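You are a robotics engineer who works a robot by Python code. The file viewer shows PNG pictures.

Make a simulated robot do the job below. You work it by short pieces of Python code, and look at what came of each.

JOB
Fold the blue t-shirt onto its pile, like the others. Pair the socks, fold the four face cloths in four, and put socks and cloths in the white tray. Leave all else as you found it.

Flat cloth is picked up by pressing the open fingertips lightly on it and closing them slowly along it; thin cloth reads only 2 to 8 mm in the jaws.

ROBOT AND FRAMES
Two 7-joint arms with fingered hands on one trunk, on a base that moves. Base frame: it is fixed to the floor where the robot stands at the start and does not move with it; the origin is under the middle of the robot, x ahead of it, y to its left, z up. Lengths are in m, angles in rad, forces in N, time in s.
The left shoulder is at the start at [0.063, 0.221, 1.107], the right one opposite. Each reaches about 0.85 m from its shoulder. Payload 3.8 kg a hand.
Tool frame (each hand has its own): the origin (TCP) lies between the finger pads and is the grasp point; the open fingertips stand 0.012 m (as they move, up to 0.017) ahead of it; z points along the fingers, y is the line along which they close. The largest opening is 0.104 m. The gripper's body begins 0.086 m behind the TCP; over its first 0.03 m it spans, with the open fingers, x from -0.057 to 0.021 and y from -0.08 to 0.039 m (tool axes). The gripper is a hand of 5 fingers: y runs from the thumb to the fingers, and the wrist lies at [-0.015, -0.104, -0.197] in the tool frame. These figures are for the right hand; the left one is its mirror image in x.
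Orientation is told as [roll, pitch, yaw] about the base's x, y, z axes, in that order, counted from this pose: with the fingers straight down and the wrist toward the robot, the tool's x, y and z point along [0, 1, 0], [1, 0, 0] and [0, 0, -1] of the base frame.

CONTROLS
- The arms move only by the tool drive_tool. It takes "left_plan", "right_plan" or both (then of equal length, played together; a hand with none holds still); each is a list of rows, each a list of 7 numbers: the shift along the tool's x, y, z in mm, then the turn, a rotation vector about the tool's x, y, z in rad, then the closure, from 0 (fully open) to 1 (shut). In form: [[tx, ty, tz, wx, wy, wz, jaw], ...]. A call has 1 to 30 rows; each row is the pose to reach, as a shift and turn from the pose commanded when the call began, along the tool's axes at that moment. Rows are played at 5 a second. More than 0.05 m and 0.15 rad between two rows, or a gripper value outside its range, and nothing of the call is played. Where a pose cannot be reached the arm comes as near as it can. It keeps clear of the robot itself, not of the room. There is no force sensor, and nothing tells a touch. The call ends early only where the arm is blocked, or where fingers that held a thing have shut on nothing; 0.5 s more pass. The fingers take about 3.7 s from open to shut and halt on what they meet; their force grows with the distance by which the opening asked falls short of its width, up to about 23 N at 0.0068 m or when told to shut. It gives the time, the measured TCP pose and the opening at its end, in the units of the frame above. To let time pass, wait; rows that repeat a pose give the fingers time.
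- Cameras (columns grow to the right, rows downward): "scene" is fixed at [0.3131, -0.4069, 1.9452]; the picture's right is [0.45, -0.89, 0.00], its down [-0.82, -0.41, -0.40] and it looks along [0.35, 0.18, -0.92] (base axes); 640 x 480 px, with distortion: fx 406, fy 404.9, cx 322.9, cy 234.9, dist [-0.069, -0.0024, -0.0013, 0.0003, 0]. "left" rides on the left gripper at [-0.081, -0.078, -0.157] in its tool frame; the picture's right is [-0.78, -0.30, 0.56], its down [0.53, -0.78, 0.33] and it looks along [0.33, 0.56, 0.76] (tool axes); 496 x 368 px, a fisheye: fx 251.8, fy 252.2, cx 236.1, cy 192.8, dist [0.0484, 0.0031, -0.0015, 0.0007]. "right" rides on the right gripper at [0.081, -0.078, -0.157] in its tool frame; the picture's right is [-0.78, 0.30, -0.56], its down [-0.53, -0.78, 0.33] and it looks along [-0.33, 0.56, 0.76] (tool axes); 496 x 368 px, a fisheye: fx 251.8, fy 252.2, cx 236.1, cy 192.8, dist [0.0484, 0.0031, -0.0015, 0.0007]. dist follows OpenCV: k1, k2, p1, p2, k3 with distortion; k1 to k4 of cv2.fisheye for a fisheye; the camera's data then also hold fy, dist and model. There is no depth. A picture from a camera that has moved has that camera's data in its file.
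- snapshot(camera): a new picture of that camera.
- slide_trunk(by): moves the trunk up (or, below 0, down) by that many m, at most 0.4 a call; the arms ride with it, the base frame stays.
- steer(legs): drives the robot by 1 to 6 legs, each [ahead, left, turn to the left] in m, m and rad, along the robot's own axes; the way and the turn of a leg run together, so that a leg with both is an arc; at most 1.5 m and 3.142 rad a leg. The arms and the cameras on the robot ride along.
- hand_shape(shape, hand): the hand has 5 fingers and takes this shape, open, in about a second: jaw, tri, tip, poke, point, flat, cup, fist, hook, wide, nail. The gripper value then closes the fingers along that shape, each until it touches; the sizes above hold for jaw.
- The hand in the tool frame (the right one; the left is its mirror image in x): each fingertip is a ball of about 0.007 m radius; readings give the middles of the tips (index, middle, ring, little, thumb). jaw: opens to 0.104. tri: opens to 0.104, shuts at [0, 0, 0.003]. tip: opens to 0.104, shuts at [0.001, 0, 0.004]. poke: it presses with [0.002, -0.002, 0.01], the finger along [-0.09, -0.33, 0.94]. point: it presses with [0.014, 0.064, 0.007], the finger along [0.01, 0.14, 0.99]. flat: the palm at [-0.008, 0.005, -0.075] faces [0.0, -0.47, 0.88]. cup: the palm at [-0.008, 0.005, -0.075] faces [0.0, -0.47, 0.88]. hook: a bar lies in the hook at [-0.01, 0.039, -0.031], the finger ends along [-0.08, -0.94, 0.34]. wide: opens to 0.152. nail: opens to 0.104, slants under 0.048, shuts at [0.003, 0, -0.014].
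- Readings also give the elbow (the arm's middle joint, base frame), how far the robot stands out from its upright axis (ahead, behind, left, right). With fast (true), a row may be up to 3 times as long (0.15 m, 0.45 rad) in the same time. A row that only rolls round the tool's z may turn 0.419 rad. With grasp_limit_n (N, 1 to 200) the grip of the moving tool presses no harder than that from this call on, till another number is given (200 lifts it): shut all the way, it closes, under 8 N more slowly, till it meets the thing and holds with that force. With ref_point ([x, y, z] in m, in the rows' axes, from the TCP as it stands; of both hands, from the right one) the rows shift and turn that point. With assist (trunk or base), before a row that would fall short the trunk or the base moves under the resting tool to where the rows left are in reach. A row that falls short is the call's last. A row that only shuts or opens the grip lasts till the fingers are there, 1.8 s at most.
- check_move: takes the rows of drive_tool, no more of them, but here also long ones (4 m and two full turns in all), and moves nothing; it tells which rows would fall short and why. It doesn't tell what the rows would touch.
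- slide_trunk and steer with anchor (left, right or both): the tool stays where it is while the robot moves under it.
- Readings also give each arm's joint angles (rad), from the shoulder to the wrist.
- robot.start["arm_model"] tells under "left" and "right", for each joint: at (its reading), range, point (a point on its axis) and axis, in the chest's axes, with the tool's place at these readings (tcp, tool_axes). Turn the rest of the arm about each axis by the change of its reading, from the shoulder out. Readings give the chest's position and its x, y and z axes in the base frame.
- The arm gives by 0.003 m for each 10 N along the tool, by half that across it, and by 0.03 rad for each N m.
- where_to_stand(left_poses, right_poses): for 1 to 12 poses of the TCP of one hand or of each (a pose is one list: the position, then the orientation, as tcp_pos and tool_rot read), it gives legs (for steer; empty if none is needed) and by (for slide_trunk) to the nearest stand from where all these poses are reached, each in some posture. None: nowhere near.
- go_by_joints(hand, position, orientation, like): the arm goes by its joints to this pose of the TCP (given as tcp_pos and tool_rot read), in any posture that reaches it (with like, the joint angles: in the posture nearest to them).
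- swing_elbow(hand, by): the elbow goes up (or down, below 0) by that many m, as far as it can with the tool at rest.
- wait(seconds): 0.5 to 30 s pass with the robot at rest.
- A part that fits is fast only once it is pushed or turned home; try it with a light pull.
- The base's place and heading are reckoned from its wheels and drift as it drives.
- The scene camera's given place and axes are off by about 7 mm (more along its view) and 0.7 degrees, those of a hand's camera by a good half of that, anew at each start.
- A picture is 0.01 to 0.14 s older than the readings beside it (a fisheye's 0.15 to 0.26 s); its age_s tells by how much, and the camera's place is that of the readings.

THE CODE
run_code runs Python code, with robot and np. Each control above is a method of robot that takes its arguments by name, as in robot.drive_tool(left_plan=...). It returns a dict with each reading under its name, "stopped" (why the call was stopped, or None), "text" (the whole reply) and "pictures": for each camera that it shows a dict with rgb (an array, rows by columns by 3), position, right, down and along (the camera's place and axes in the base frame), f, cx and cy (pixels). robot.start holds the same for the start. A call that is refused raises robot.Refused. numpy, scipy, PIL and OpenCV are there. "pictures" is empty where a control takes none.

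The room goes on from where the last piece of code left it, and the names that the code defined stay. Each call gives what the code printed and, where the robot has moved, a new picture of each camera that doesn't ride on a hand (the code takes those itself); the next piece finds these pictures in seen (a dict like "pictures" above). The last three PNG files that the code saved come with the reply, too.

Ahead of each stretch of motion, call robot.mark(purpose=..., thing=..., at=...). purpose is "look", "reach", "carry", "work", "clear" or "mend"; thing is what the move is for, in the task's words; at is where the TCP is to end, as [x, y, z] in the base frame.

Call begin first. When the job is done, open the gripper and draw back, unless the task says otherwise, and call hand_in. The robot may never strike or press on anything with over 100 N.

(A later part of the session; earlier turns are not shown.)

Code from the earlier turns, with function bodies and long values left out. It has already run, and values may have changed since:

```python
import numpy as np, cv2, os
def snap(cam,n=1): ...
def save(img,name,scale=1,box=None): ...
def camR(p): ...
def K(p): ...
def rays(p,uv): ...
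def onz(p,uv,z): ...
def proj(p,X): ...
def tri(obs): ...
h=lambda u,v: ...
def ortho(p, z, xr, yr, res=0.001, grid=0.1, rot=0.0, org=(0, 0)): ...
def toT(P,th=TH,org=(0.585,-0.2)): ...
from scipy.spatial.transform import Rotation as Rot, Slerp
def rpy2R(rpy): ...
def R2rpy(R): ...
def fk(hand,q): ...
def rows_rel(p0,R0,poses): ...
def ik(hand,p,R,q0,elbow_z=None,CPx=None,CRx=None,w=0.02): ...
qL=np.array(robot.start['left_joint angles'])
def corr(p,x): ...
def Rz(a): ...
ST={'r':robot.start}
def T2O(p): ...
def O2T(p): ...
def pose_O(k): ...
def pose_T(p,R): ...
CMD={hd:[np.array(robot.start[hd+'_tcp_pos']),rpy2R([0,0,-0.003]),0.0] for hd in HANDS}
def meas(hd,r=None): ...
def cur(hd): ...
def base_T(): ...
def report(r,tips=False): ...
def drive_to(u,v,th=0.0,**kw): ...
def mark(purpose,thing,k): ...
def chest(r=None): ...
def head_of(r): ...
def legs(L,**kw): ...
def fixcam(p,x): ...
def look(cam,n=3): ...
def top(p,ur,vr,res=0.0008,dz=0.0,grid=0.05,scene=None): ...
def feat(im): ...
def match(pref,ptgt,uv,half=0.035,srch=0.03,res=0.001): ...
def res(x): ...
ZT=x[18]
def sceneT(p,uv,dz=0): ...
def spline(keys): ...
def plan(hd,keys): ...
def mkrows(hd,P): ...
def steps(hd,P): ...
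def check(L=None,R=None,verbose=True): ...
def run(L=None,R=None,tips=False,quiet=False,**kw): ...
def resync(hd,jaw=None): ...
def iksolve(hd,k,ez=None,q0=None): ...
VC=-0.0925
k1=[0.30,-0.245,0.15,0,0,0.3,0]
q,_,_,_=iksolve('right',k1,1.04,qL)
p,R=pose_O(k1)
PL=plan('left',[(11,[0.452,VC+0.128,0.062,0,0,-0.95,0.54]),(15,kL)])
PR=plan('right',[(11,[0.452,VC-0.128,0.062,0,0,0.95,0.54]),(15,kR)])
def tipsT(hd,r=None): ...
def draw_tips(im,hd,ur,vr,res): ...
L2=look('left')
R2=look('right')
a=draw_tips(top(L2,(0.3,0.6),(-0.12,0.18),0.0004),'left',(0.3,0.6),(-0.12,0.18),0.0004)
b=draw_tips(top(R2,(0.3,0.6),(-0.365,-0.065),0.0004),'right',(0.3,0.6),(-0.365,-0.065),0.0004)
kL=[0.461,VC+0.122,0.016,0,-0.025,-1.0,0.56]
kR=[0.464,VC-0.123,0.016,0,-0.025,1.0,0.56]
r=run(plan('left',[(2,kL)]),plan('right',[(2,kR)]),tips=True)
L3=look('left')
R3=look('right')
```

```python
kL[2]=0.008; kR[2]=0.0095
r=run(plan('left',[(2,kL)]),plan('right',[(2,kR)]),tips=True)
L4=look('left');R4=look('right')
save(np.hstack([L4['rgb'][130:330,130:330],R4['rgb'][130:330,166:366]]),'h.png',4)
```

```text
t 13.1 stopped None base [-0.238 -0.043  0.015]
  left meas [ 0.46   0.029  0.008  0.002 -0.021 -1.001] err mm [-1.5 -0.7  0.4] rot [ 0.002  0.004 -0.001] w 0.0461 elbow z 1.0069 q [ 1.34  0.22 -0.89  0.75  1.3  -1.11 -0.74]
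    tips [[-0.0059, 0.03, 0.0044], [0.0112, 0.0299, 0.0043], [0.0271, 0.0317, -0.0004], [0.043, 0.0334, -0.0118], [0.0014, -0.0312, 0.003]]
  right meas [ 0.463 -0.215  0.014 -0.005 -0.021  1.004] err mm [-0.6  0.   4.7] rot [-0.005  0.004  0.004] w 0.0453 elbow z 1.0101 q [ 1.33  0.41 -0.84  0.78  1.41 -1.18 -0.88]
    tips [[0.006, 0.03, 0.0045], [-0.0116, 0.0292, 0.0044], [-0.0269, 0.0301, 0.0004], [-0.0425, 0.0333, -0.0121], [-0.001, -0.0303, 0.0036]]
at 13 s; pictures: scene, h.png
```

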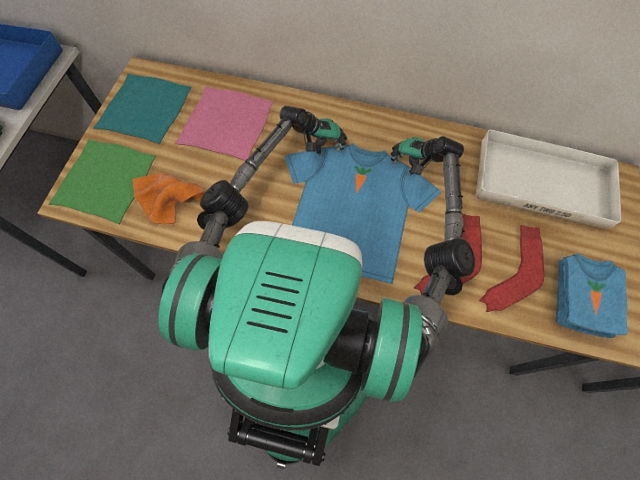

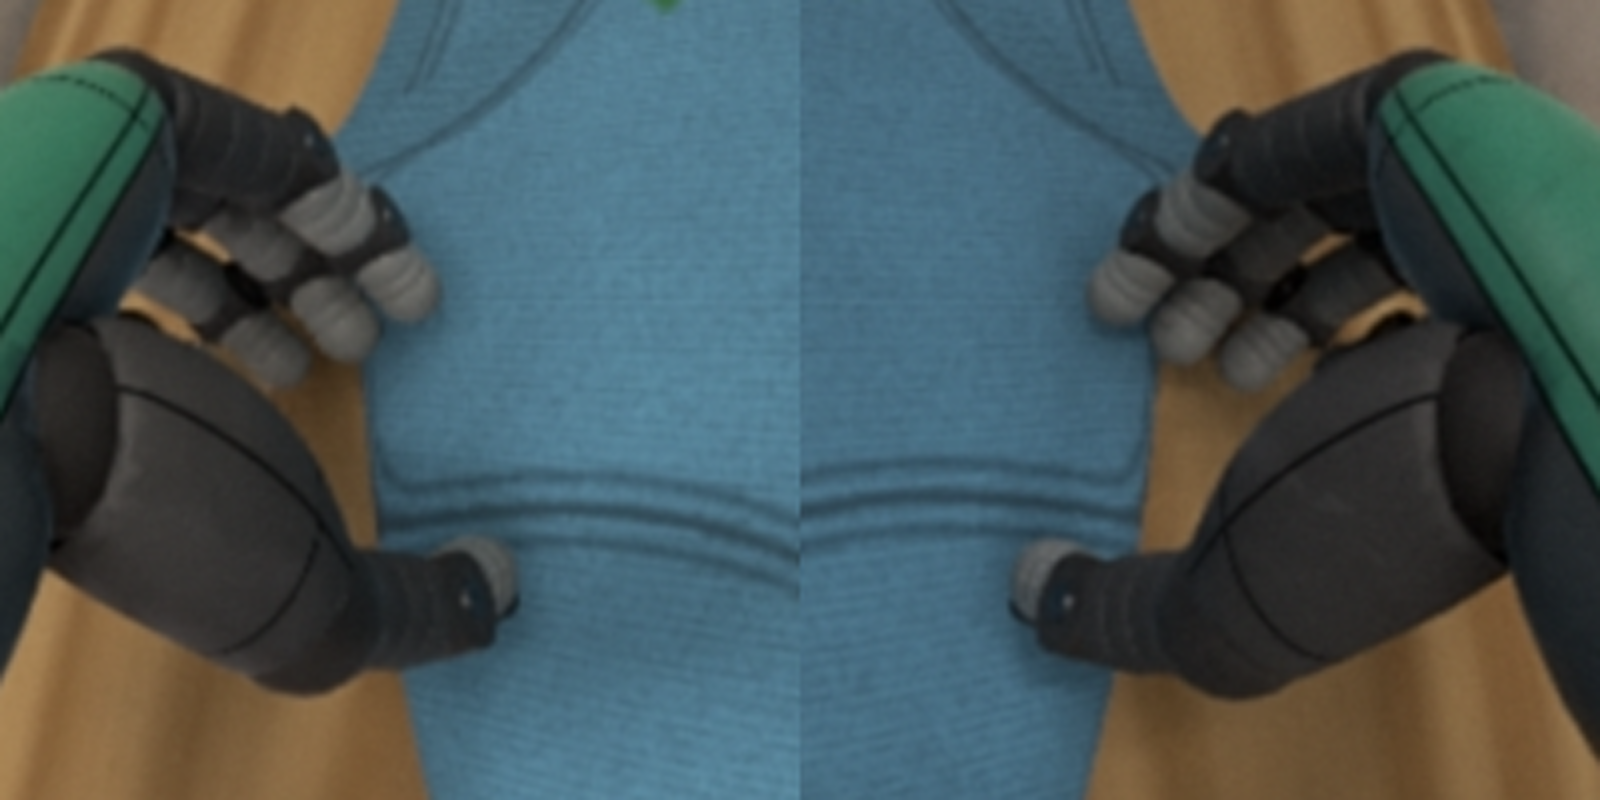

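```python
def ydir(k): return rpy2R([0,0,k[5]])[:,1]
def closing(hd,n=12,keep=+1,h=None,pitch=None,to=1.0,hold=2):
    # keep=+1: fingers stay where they are; -1: thumb stays; 0: both move
    k0=cur(hd); P=[]
    for i in range(1,n+hold+1):
        s=min(i/n,1.0); k=k0.copy(); k[6]=k0[6]+(to-k0[6])*s
        k[:3]+=keep*ydir(k0)*0.052*(k[6]-k0[6])
        a=min(i/2,1.0)
        if h is not None: k[2]=k0[2]+(h-k0[2])*a
        if pitch is not None: k[4]=k0[4]+(pitch-k0[4])*a
        P.append(k)
    return np.array(P)
mark('work','blue t-shirt',cur('right'))
r=run(closing('left',12,1,0.007,0.0),closing('right',12,1,0.0112,0.0),tips=True)
def hands(name='h.png',sc=1.8):
    global LL,RR
    LL=look('left');RR=look('right'); save(np.hstack([LL['rgb'],RR['rgb']]),name,sc)
hands()
```

```text
t 16.4 stopped None base [-0.238 -0.043  0.015]
  left meas [ 0.472  0.01   0.008 -0.004  0.002 -1.   ] err mm [-1.3 -0.2  1.2] rot [-0.004  0.002 -0.   ] w 0.007 elbow z 1.0319 q [ 1.44  0.07 -0.88  0.49  1.3  -1.09 -0.82]
    tips [[-0.006, 0.0109, 0.0034], [0.0105, 0.0107, 0.003], [0.027, 0.0069, 0.0], [0.0432, 0.0084, -0.0119], [-0.0014, -0.003, 0.0007]]
  right meas [ 0.476 -0.196  0.013 -0.004 -0.002  1.002] err mm [-0.5  0.1  1.5] rot [-0.004 -0.002  0.002] w 0.0032 elbow z 1.023 q [ 1.39  0.31 -0.85  0.61  1.38 -1.17 -0.92]
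    tips [[0.0065, 0.0069, 0.0035], [-0.012, 0.0083, 0.0018], [-0.0269, 0.0048, -0.0013], [-0.0427, 0.0068, -0.0115], [-0.0022, 0.0054, -0.0033]]
at 17 s; pictures: scene, h.png
```

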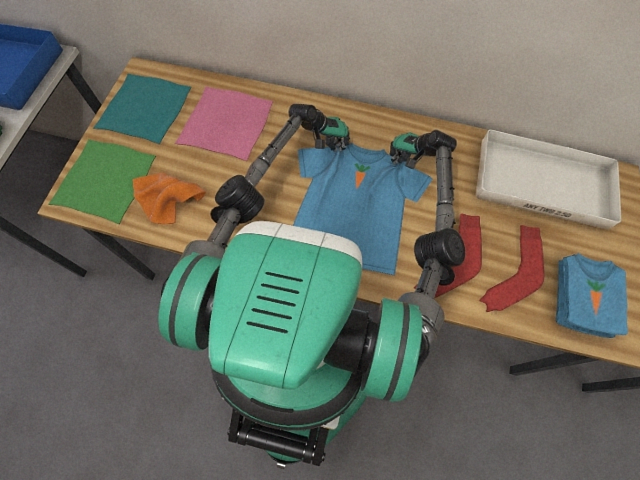

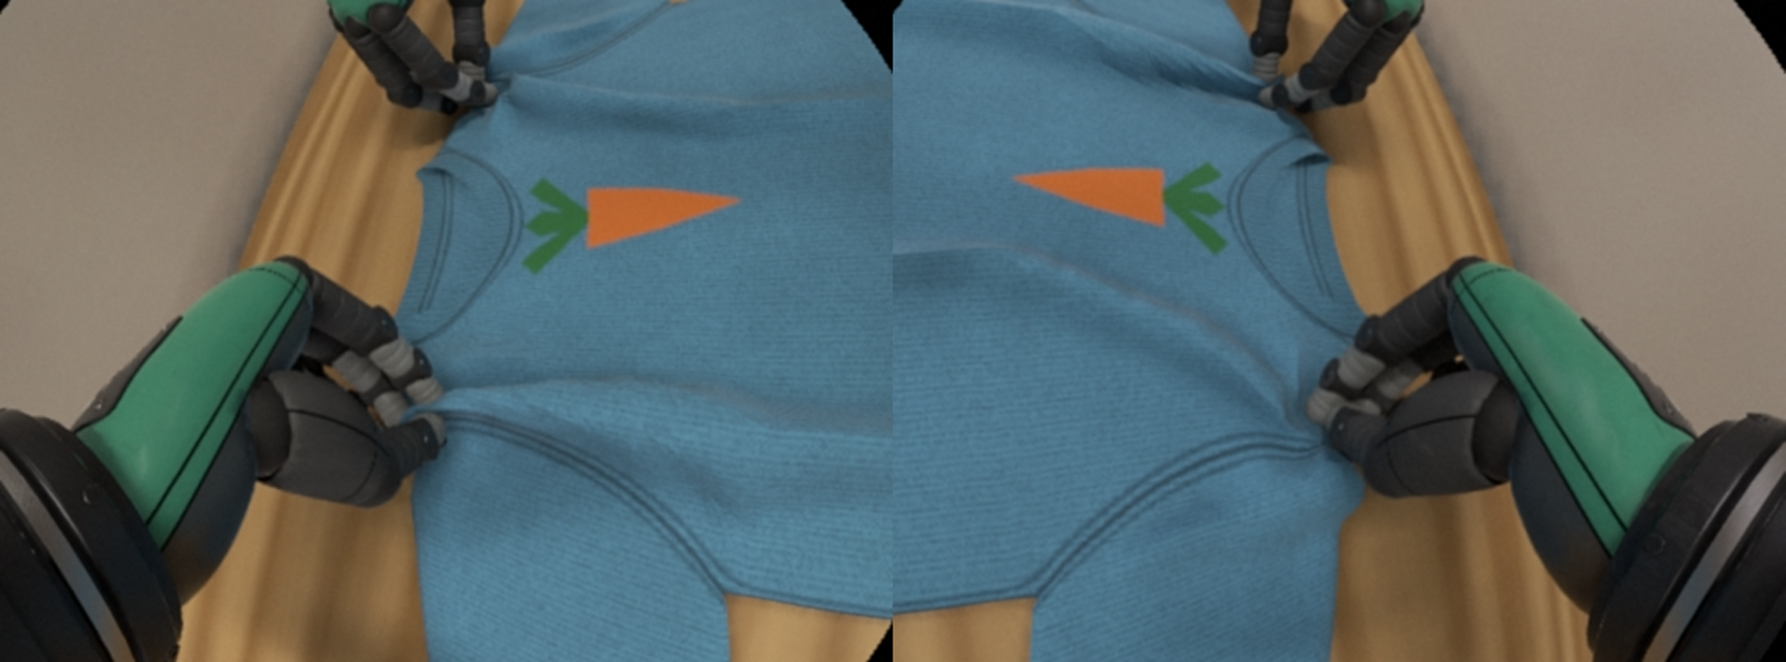

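```python
def zoomtips(name='z.png'):
    save(np.hstack([LL['rgb'][160:300,170:310],RR['rgb'][160:300,186:326]]),name,6)
zoomtips()
save(np.hstack([LL['rgb'][0:90,190:330],RR['rgb'][0:90,166:306]]),'z2.png',6)
```

```text
at 17 s; pictures: z.png, z2.png
```

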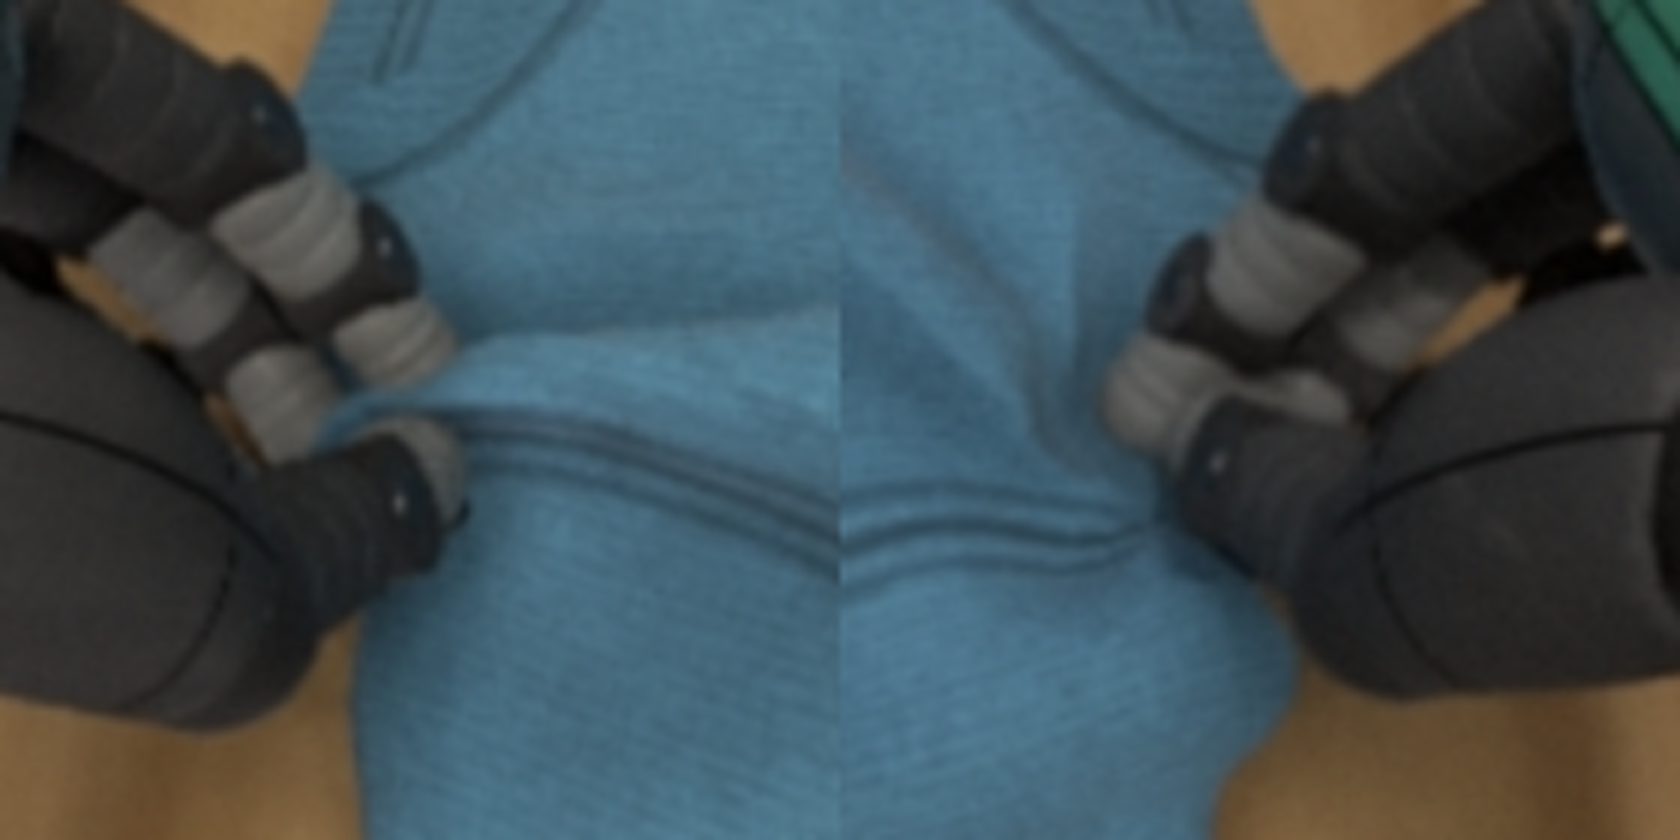

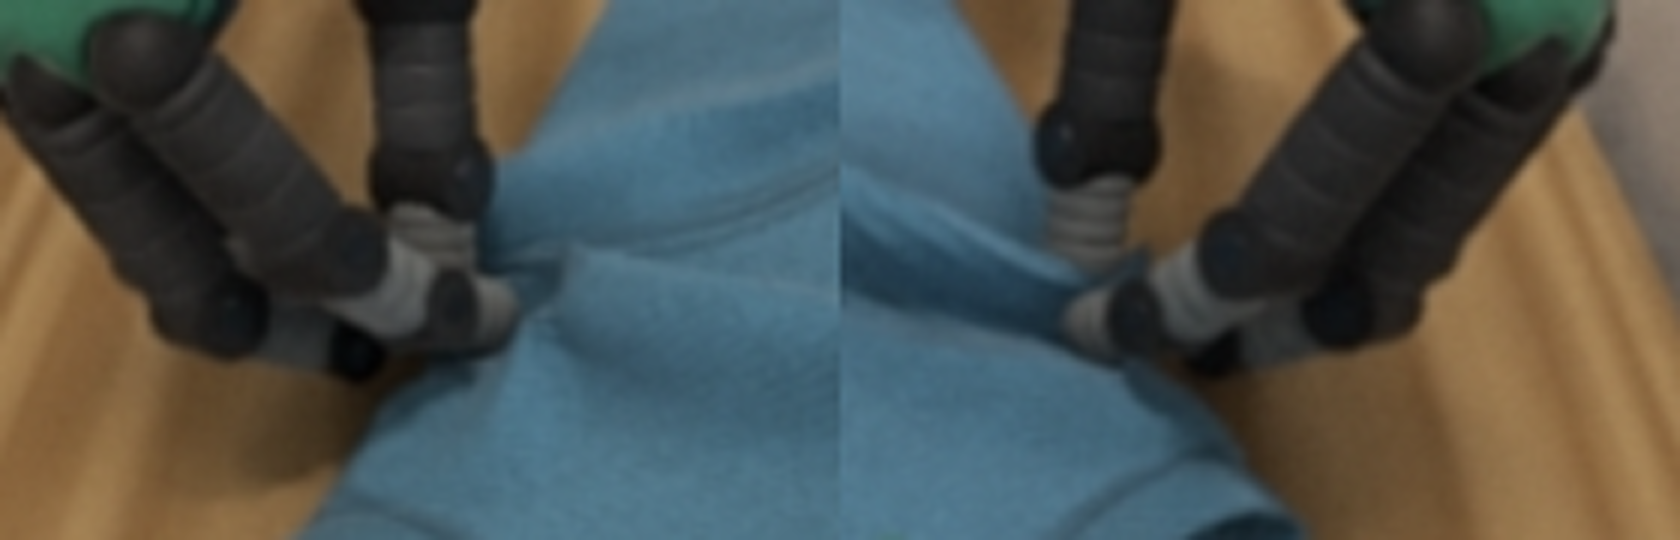

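```python
k=cur('right'); k[2]=0.034; k[0]-=0.004
r=run(None,plan('right',[(4,k)]),tips=True)
hands(); zoomtips()
```

```text
t 18.9 stopped None base [-0.238 -0.043  0.015]
  left meas [ 0.472  0.01   0.008 -0.004  0.002 -1.   ] err mm [-1.2 -0.4  1.2] rot [-0.004  0.002 -0.   ] w 0.0067 elbow z 1.031 q [ 1.44  0.07 -0.88  0.49  1.3  -1.1  -0.82]
    tips [[-0.006, 0.0109, 0.0034], [0.0105, 0.0107, 0.003], [0.027, 0.0061, 0.0001], [0.0431, 0.0083, -0.0118], [-0.0014, -0.003, 0.0007]]
  right meas [ 0.472 -0.196  0.034 -0.004 -0.002  1.002] err mm [-0.4 -0.  -0.2] rot [-0.004 -0.002  0.002] w 0.0 elbow z 1.0251 q [ 1.4   0.35 -0.85  0.71  1.37 -1.21 -0.86]
    tips [[0.0083, 0.0002, 0.003], [-0.0123, 0.0027, 0.0046], [-0.0265, 0.0026, 0.0013], [-0.0435, 0.0053, -0.0115], [-0.0023, 0.0016, -0.0022]]
at 19 s; pictures: scene, h.png, z.png
```

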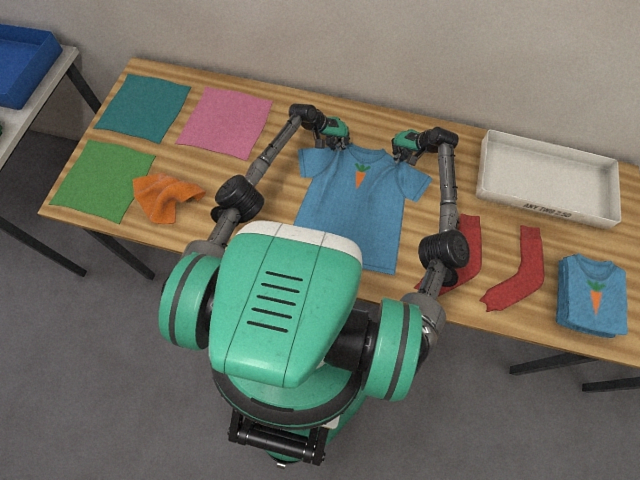

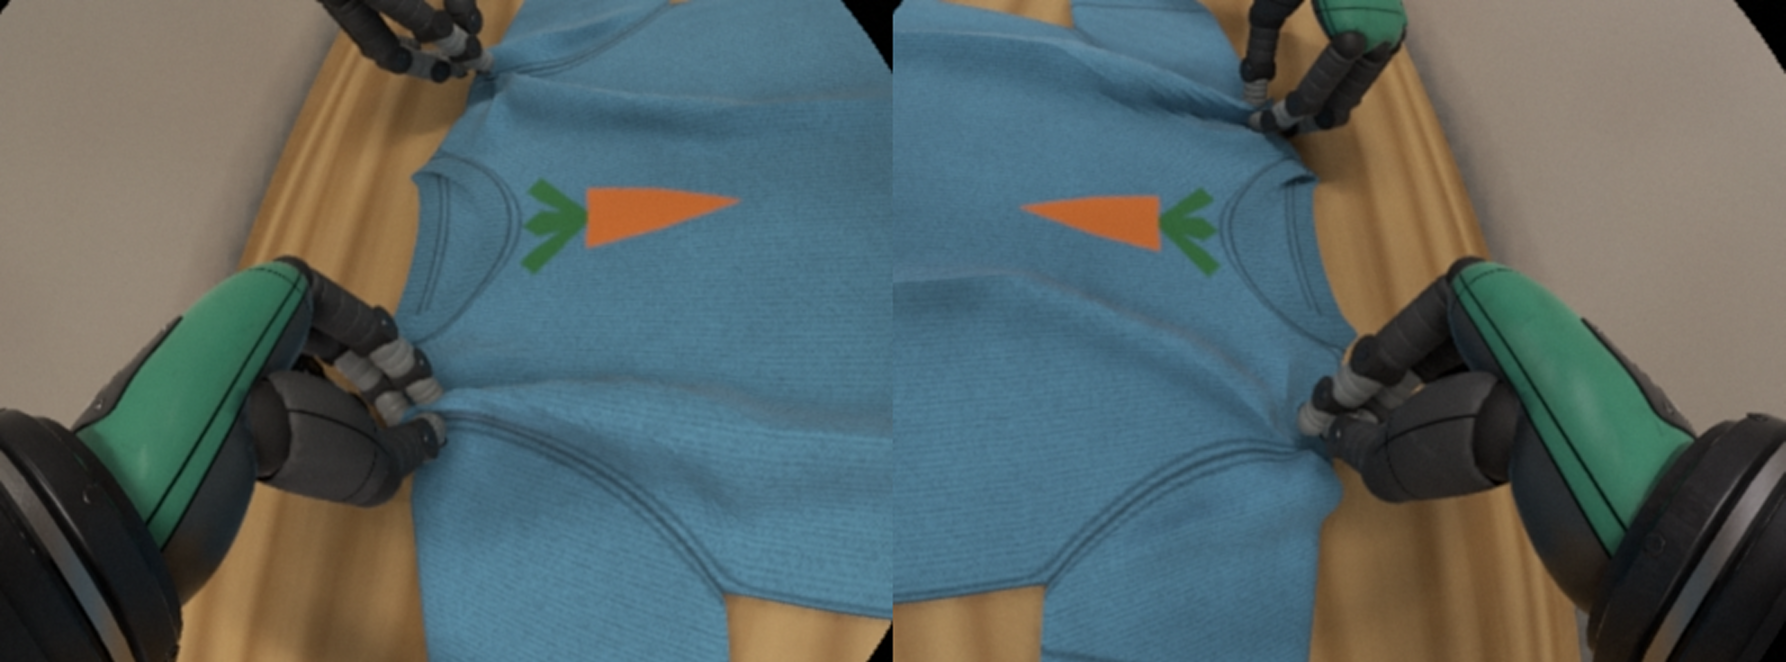

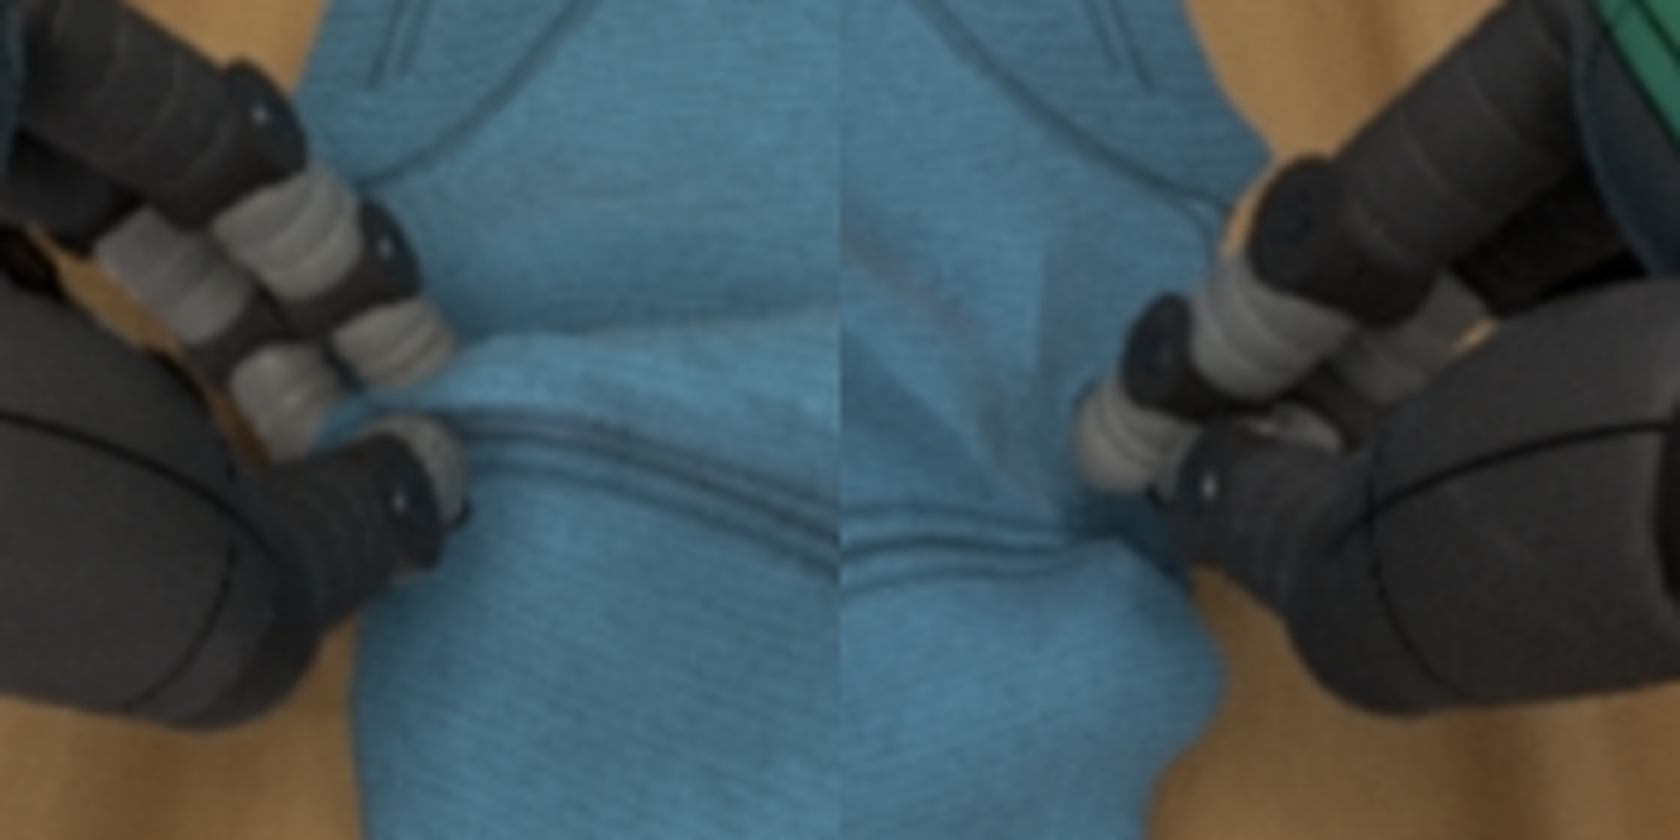

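```python
k=cur('right'); k[6]=0.42; k[:3]=[0.462,-0.203,0.034]
mark('mend','blue t-shirt',[0.462,-0.203,0.012])
r=run(None,plan('right',[(11,k)]),tips=True)
hands()
def topv(hd,p,half=0.12,res=0.0004,dz=0.0):
    c=cur(hd); ur=(c[0]-half,c[0]+half); vr=(c[1]-half,c[1]+half)
    return draw_tips(top(p,ur,vr,res,dz),hd,ur,vr,res)
save(np.hstack([topv('left',LL),topv('right',RR)]),'o.png')
```

```text
t 22.3 stopped None base [-0.238 -0.043  0.015]
  left meas [ 0.472  0.01   0.008 -0.004  0.002 -1.   ] err mm [-1.2 -0.3  1.2] rot [-0.004  0.002 -0.   ] w 0.0067 elbow z 1.032 q [ 1.44  0.07 -0.88  0.48  1.3  -1.09 -0.82]
    tips [[-0.006, 0.0109, 0.0034], [0.0105, 0.0107, 0.003], [0.027, 0.0061, 0.0001], [0.0431, 0.0083, -0.0118], [-0.0014, -0.003, 0.0007]]
  right meas [ 0.462 -0.203  0.034 -0.004 -0.002  1.002] err mm [-0.2  0.4 -0.3] rot [-0.004 -0.002  0.002] w 0.0594 elbow z 1.0189 q [ 1.37  0.42 -0.89  0.82  1.41 -1.2  -0.81]
    tips [[0.006, 0.0366, 0.0034], [-0.0116, 0.0376, 0.0043], [-0.0283, 0.0378, 0.0], [-0.0424, 0.0403, -0.0116], [0.0001, -0.0379, 0.0039]]
at 22 s; pictures: scene, h.png, o.png
```

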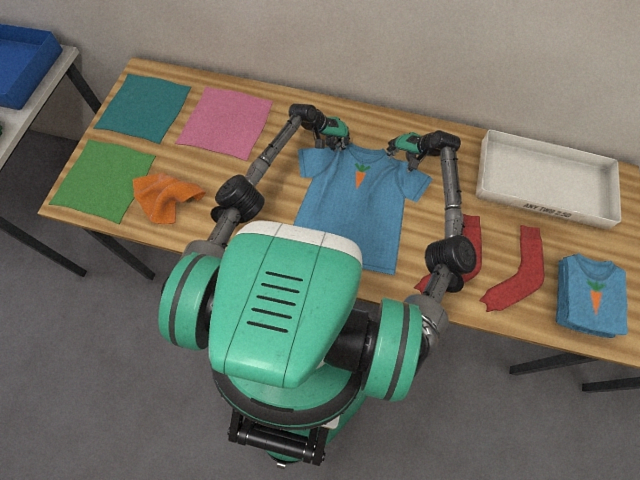

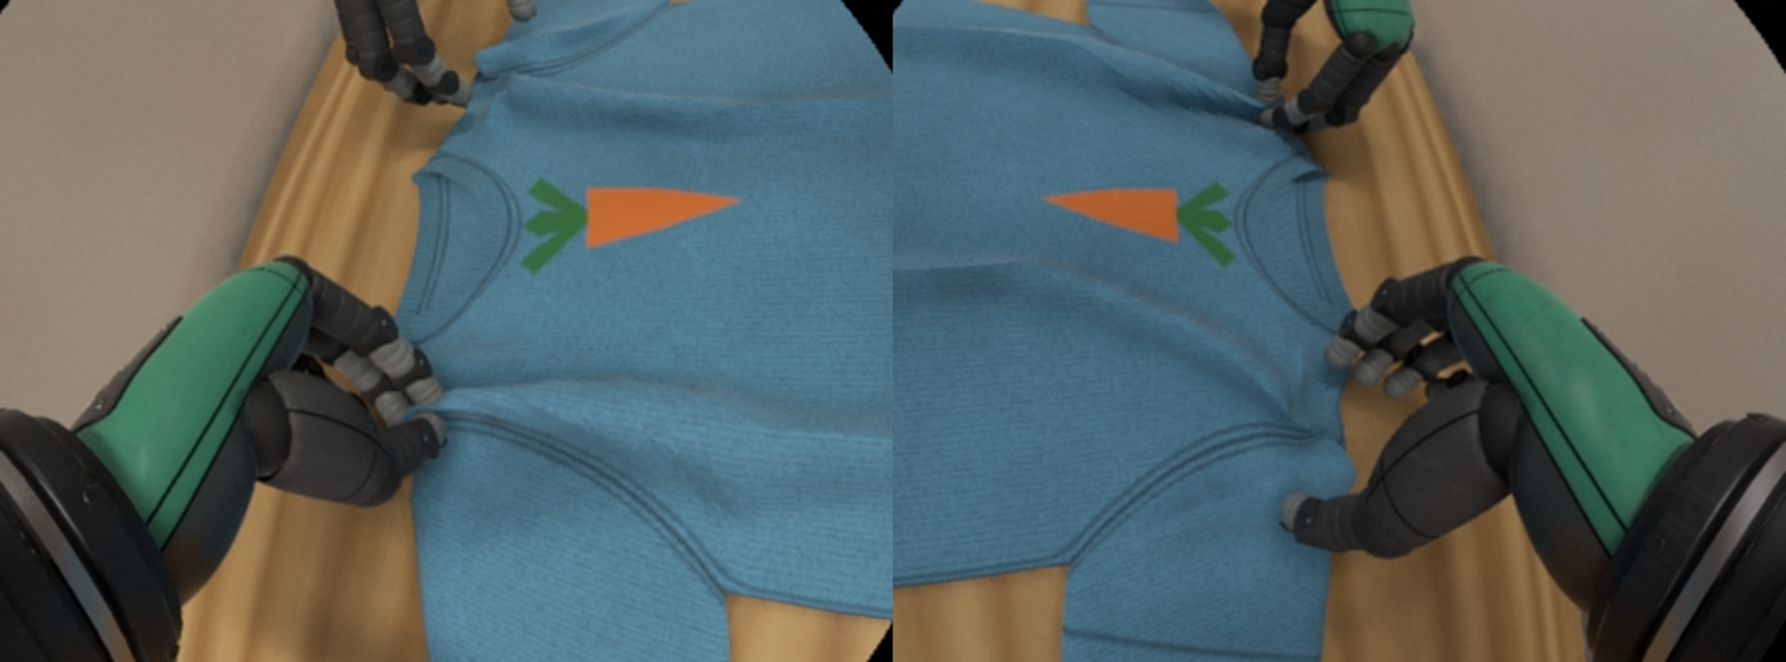

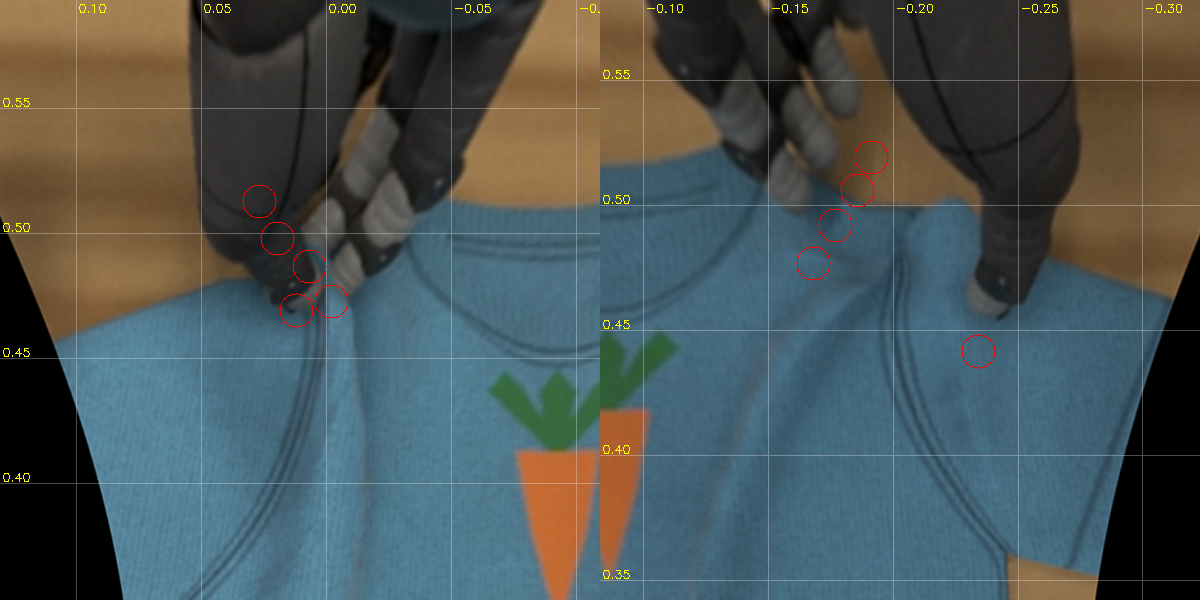

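```python
k=np.array([0.466,-0.210,0.009,0,0.01,1.1,0.42])
r=run(None,plan('right',[(2,[0.465,-0.209,0.026,0,0.01,1.09,0.42]),(6,k)]),tips=True)
r=run(None,closing('right',15,0.3),tips=True,grasp_limit_n=14)
hands(); zoomtips()
```

```text
t 24.0 stopped None base [-0.238 -0.043  0.015]
  left meas [ 0.472  0.01   0.008 -0.004  0.002 -1.   ] err mm [-1.5 -0.3  1.3] rot [-0.004  0.002 -0.   ] w 0.0067 elbow z 1.032 q [ 1.44  0.07 -0.88  0.48  1.3  -1.09 -0.83]
    tips [[-0.006, 0.0109, 0.0034], [0.0105, 0.0107, 0.003], [0.027, 0.0061, 0.0001], [0.0431, 0.0083, -0.0118], [-0.0014, -0.003, 0.0007]]
  right meas [ 0.466 -0.209  0.013 -0.006 -0.002  1.097] err mm [0.1 0.8 4.4] rot [-0.006 -0.012 -0.003] w 0.0592 elbow z 1.0261 q [ 1.4   0.33 -0.87  0.6   1.45 -1.23 -1.04]
    tips [[0.0059, 0.036, 0.0043], [-0.0116, 0.0376, 0.0043], [-0.0283, 0.0378, 0.0], [-0.0424, 0.0403, -0.0116], [-0.0009, -0.038, 0.0027]]
t 30.2 stopped None base [-0.238 -0.043  0.015]
  left meas [ 0.472  0.01   0.008 -0.004  0.002 -1.   ] err mm [-1.2 -0.7  1. ] rot [-0.004  0.002 -0.   ] w 0.0055 elbow z 1.032 q [ 1.44  0.07 -0.88  0.48  1.3  -1.09 -0.83]
    tips [[-0.0069, 0.0107, 0.0038], [0.0103, 0.0086, 0.004], [0.027, 0.0061, 0.0001], [0.0432, 0.0071, -0.0115], [-0.0017, -0.0029, 0.0007]]
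  right meas [ 0.47  -0.201  0.013 -0.005  0.002  1.096] err mm [-0.2  0.5  4.2] rot [-0.005 -0.008 -0.004] w 0.0108 elbow z 1.0311 q [ 1.42  0.29 -0.87  0.55  1.44 -1.22 -1.05]
    tips [[0.0066, 0.0101, 0.0028], [-0.011, 0.0116, 0.0031], [-0.0279, 0.0066, 0.0012], [-0.0432, 0.0099, -0.0124], [0.0016, -0.007, 0.0004]]
at 30 s; pictures: scene, h.png, z.png
```

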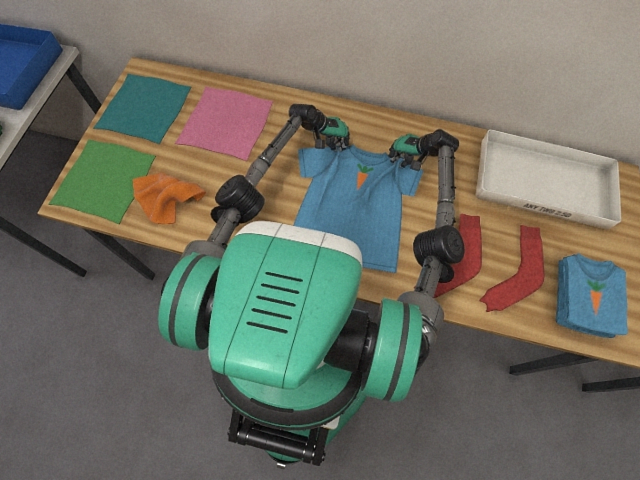

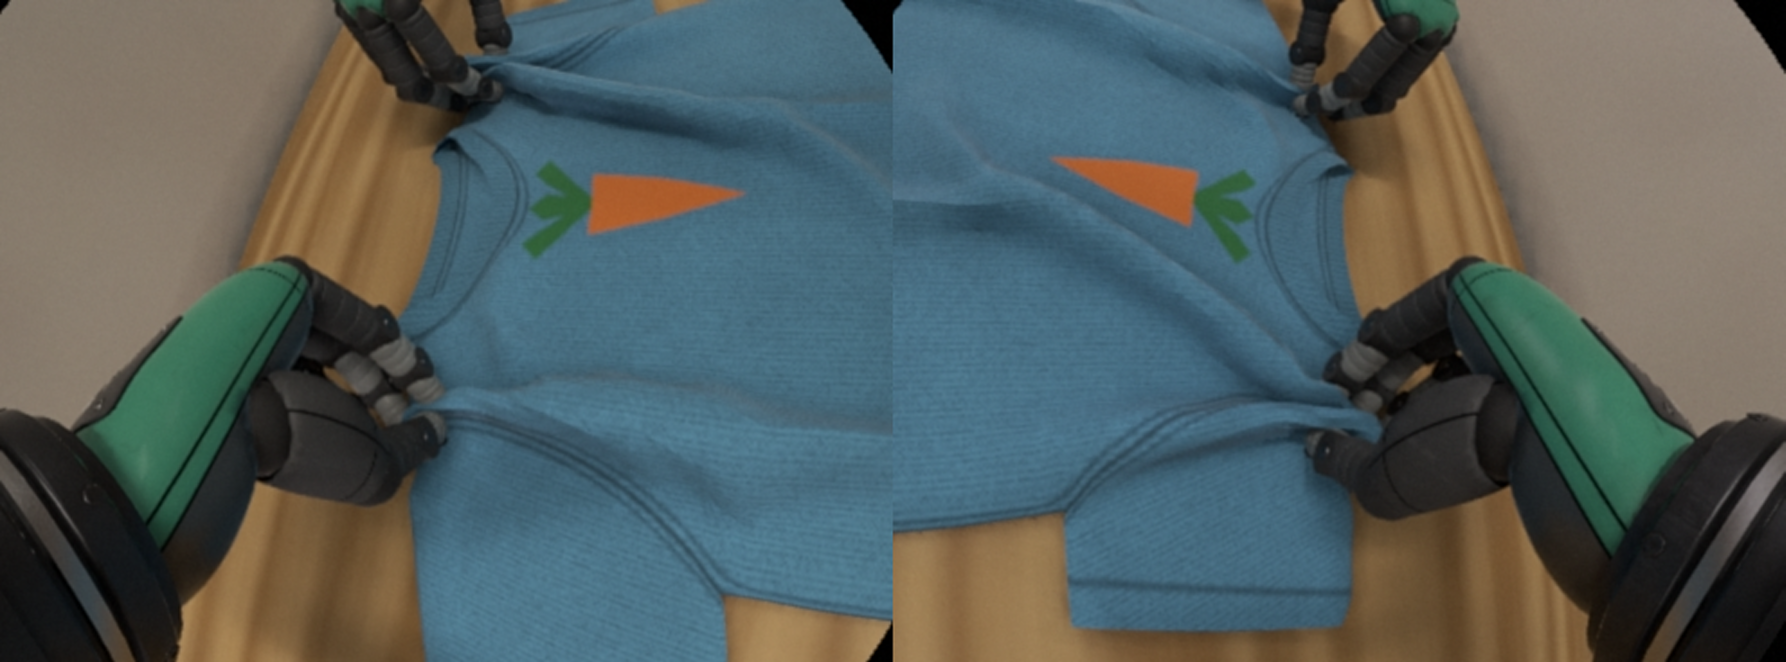

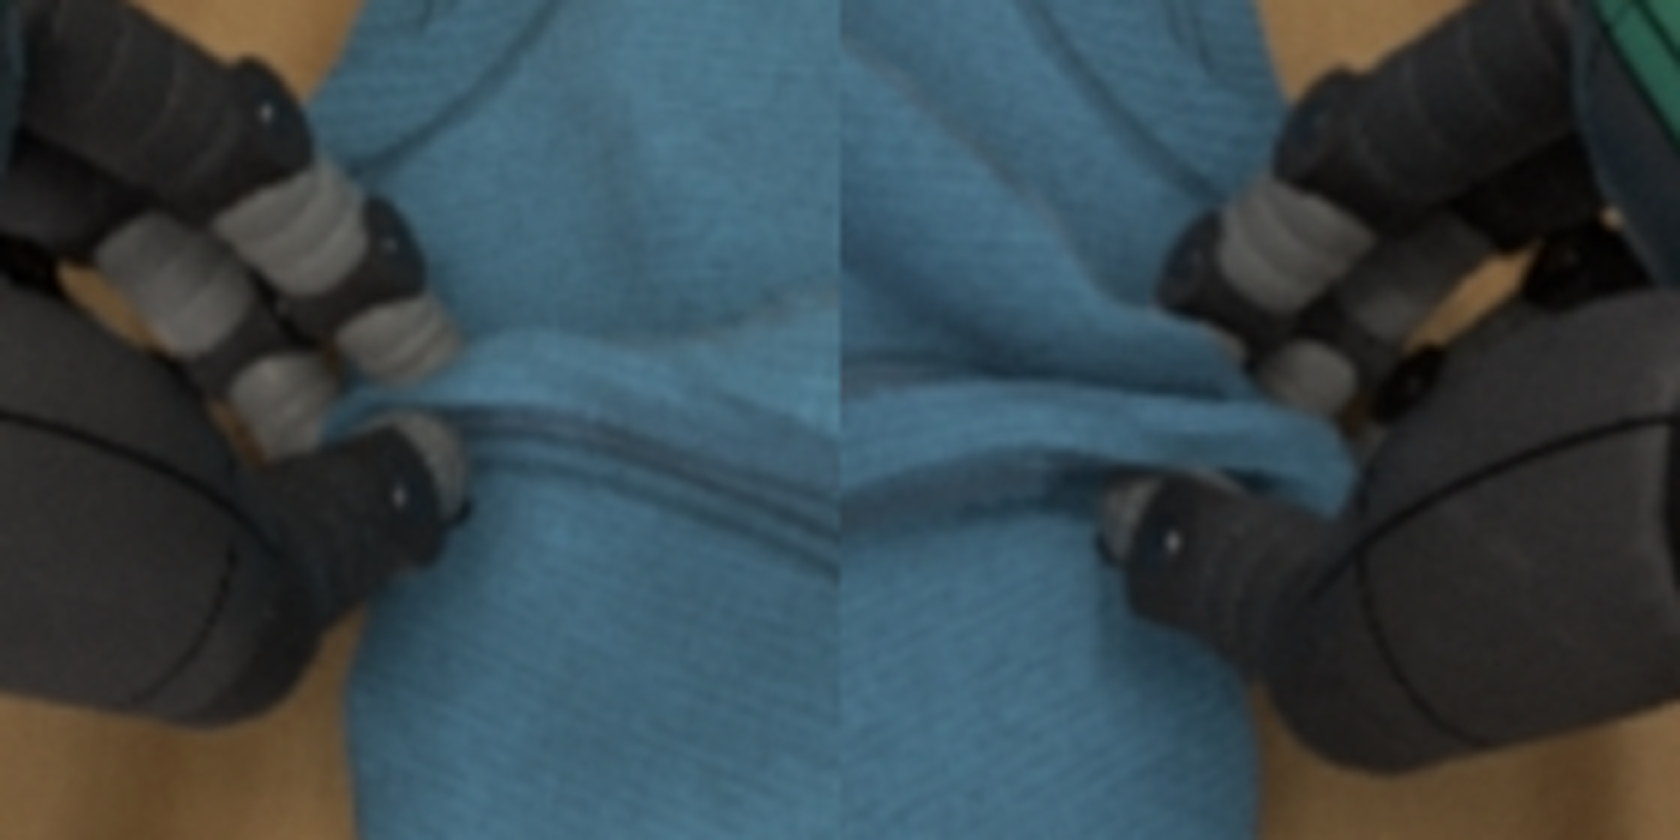

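```python
def tilt(yaw,a,b=0.0):
    # a>0: fingers tip away from the robot; b>0: fingers tip to the left
    return list(R2rpy(Rot.from_euler('x',b).as_matrix()@Rot.from_euler('y',-a).as_matrix()@rpy2R([0,0,yaw])))
def both(keys):
    # keys: row, u, vc, half, h, yaw, tilt, jaw
    L=[(n,[u,vc+hw,z]+tilt(-yw,a)+[j]) for n,u,vc,hw,z,yw,a,j in keys]
    R=[(n,[u,vc-hw,z]+tilt(yw,a)+[j]) for n,u,vc,hw,z,yw,a,j in keys]
    return plan('left',L),plan('right',R)
PL,PR=both([(4,0.468,-0.095,0.103,0.04,1.05,0.08,1),(12,0.47,-0.085,0.103,0.22,1.05,0.6,1),(20,0.49,-0.045,0.103,0.41,1.05,0.95,1),(26,0.50,-0.02,0.103,0.485,1.05,1.05,1)])
mark('work','blue t-shirt',[0.5,-0.12,0.485])
if check(PL,PR):
    r=run(PL,PR,tips=True,grasp_limit_n=14)
    hands()
```

```text
every row is in reach [(np.float64(0.027), 0.078), (np.float64(0.027), 0.077)]
t 36.4 stopped None base [-0.238 -0.043  0.015]
  left meas [ 0.502  0.081  0.483  0.984 -0.44  -1.298] err mm [ 1.8 -2.5 -2. ] rot [-0.003  0.006 -0.005] w 0.0026 elbow z 1.131 q [ 1.77  0.45 -0.73  1.2   1.16 -0.92 -0.84]
    tips [[-0.0062, 0.0118, 0.0046], [0.011, 0.0085, 0.0033], [0.0269, 0.004, 0.0002], [0.0433, 0.0067, -0.0121], [-0.0001, -0.0028, 0.0011]]
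  right meas [ 0.5   -0.123  0.484 -0.989 -0.443  1.295] err mm [-0.4 -0.3 -0.6] rot [-0.002  0.003  0.002] w 0.0088 elbow z 1.1331 q [ 1.77  0.41 -0.76  1.24  1.05 -0.92 -0.72]
    tips [[0.0061, 0.0115, 0.004], [-0.0105, 0.0125, 0.004], [-0.0277, 0.0065, 0.0013], [-0.0418, 0.0077, -0.012], [0.0004, -0.0055, 0.0009]]
at 37 s; pictures: scene, h.png
```

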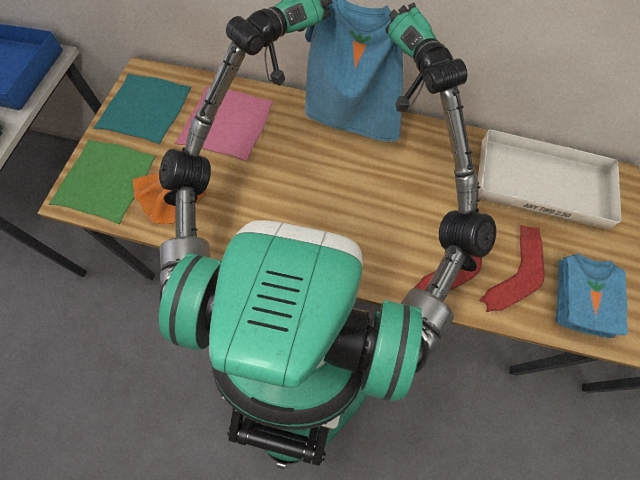

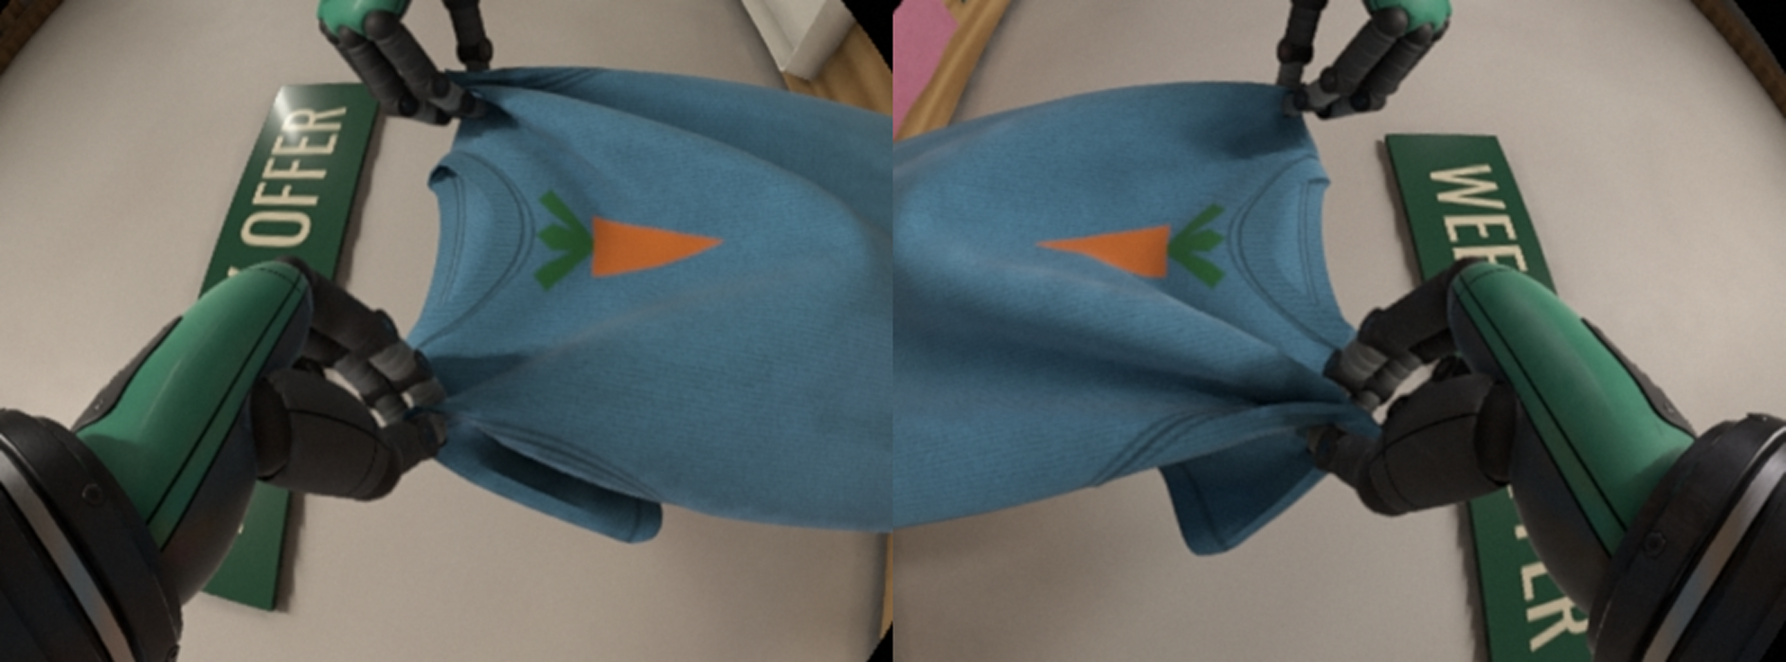

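```python
for tl in (0.45,0.3,0.15,0.0):
    PL,PR=both([(4,0.495,-0.02,0.103,0.425,1.05,1.05,1),(8,0.44,-0.02,0.103,0.345,1.05,1.0,1),(16,0.28,-0.02,0.103,0.195,1.05,0.8,1),(23,0.15,-0.02,0.103,0.08,1.1,tl+0.12,1),(29,0.092,-0.02,0.103,0.026,1.15,tl,1)])
    ok=check(PL,PR)
    print(tl,ok)
    if ok: break
```

```text
left hand would fall short: row 19, 20, 21, 22, 23, 24, 25, 26, 27, 28, 29 (row 19: joint 4 at its end (1 is at the shoulder); short by 0.017 m and 0.017 rad; the last pose is in reach with the trunk moved by 0.1 m; with assist the robot looks for a place from which the rows are in reach)
right hand would fall short: row 19, 20, 21, 22, 23, 24, 25, 26, 27, 28, 29 (row 19: joint 4 at its end (1 is at the shoulder); short by 0.023 m and 0.035 rad; the last pose is in reach with the trunk moved by 0.1 m; with assist the robot looks for a place from which the rows are in reach) [(np.float64(0.028), 0.037), (np.float64(0.028), 0.037)]
0.45 False
left hand would fall short: row 20, 21, 22, 23, 24, 25, 26, 27, 28, 29 (row 20: joint 4 at its end (1 is at the shoulder); short by 0.028 m and 0.07 rad; the last pose is in reach with the trunk moved by 0.1 m; with assist the robot looks for a place from which the rows are in reach)
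right hand would fall short: row 19, 20, 21, 22, 23, 24, 25, 26, 27, 28, 29 (row 19: joint 4 at its end (1 is at the shoulder); short by 0.011 m and 0.017 rad; the last pose is in reach with the trunk moved by 0.1 m; with assist the robot looks for a place from which the rows are in reach) [(np.float64(0.028), 0.066), (np.float64(0.028), 0.066)]
0.3 False
left hand would fall short: row 22, 23, 24, 25, 26, 27, 28, 29 (row 22: joint 4 at its end (1 is at the shoulder); short by 0.012 m and 0.035 rad; the last pose is in reach with the trunk moved by 0.05 m; with assist the robot looks for a place from which the rows are in reach)
right hand would fall short: row 21, 22, 23, 24, 25, 26, 27, 28, 29 (row 21: joint 4 at its end (1 is at the shoulder); short by 0.026 m and 0.087 rad; the last pose is in reach with the trunk moved by 0.05 m; with assist the robot looks for a place from which the rows are in reach) [(np.float64(0.028), 0.096), (np.float64(0.028), 0.096)]
0.15 False
right hand would fall short: row 28, 29 (row 28: joint 4 at its end (1 is at the shoulder); short by 0.01 m and 0.017 rad; the last pose is in reach with the trunk moved by 0.05 m; with assist the robot looks for a place from which the rows are in reach) [(np.float64(0.028), 0.128), (np.float64(0.028), 0.128)]
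0.0 False
at 38 s; pictures: scene
```

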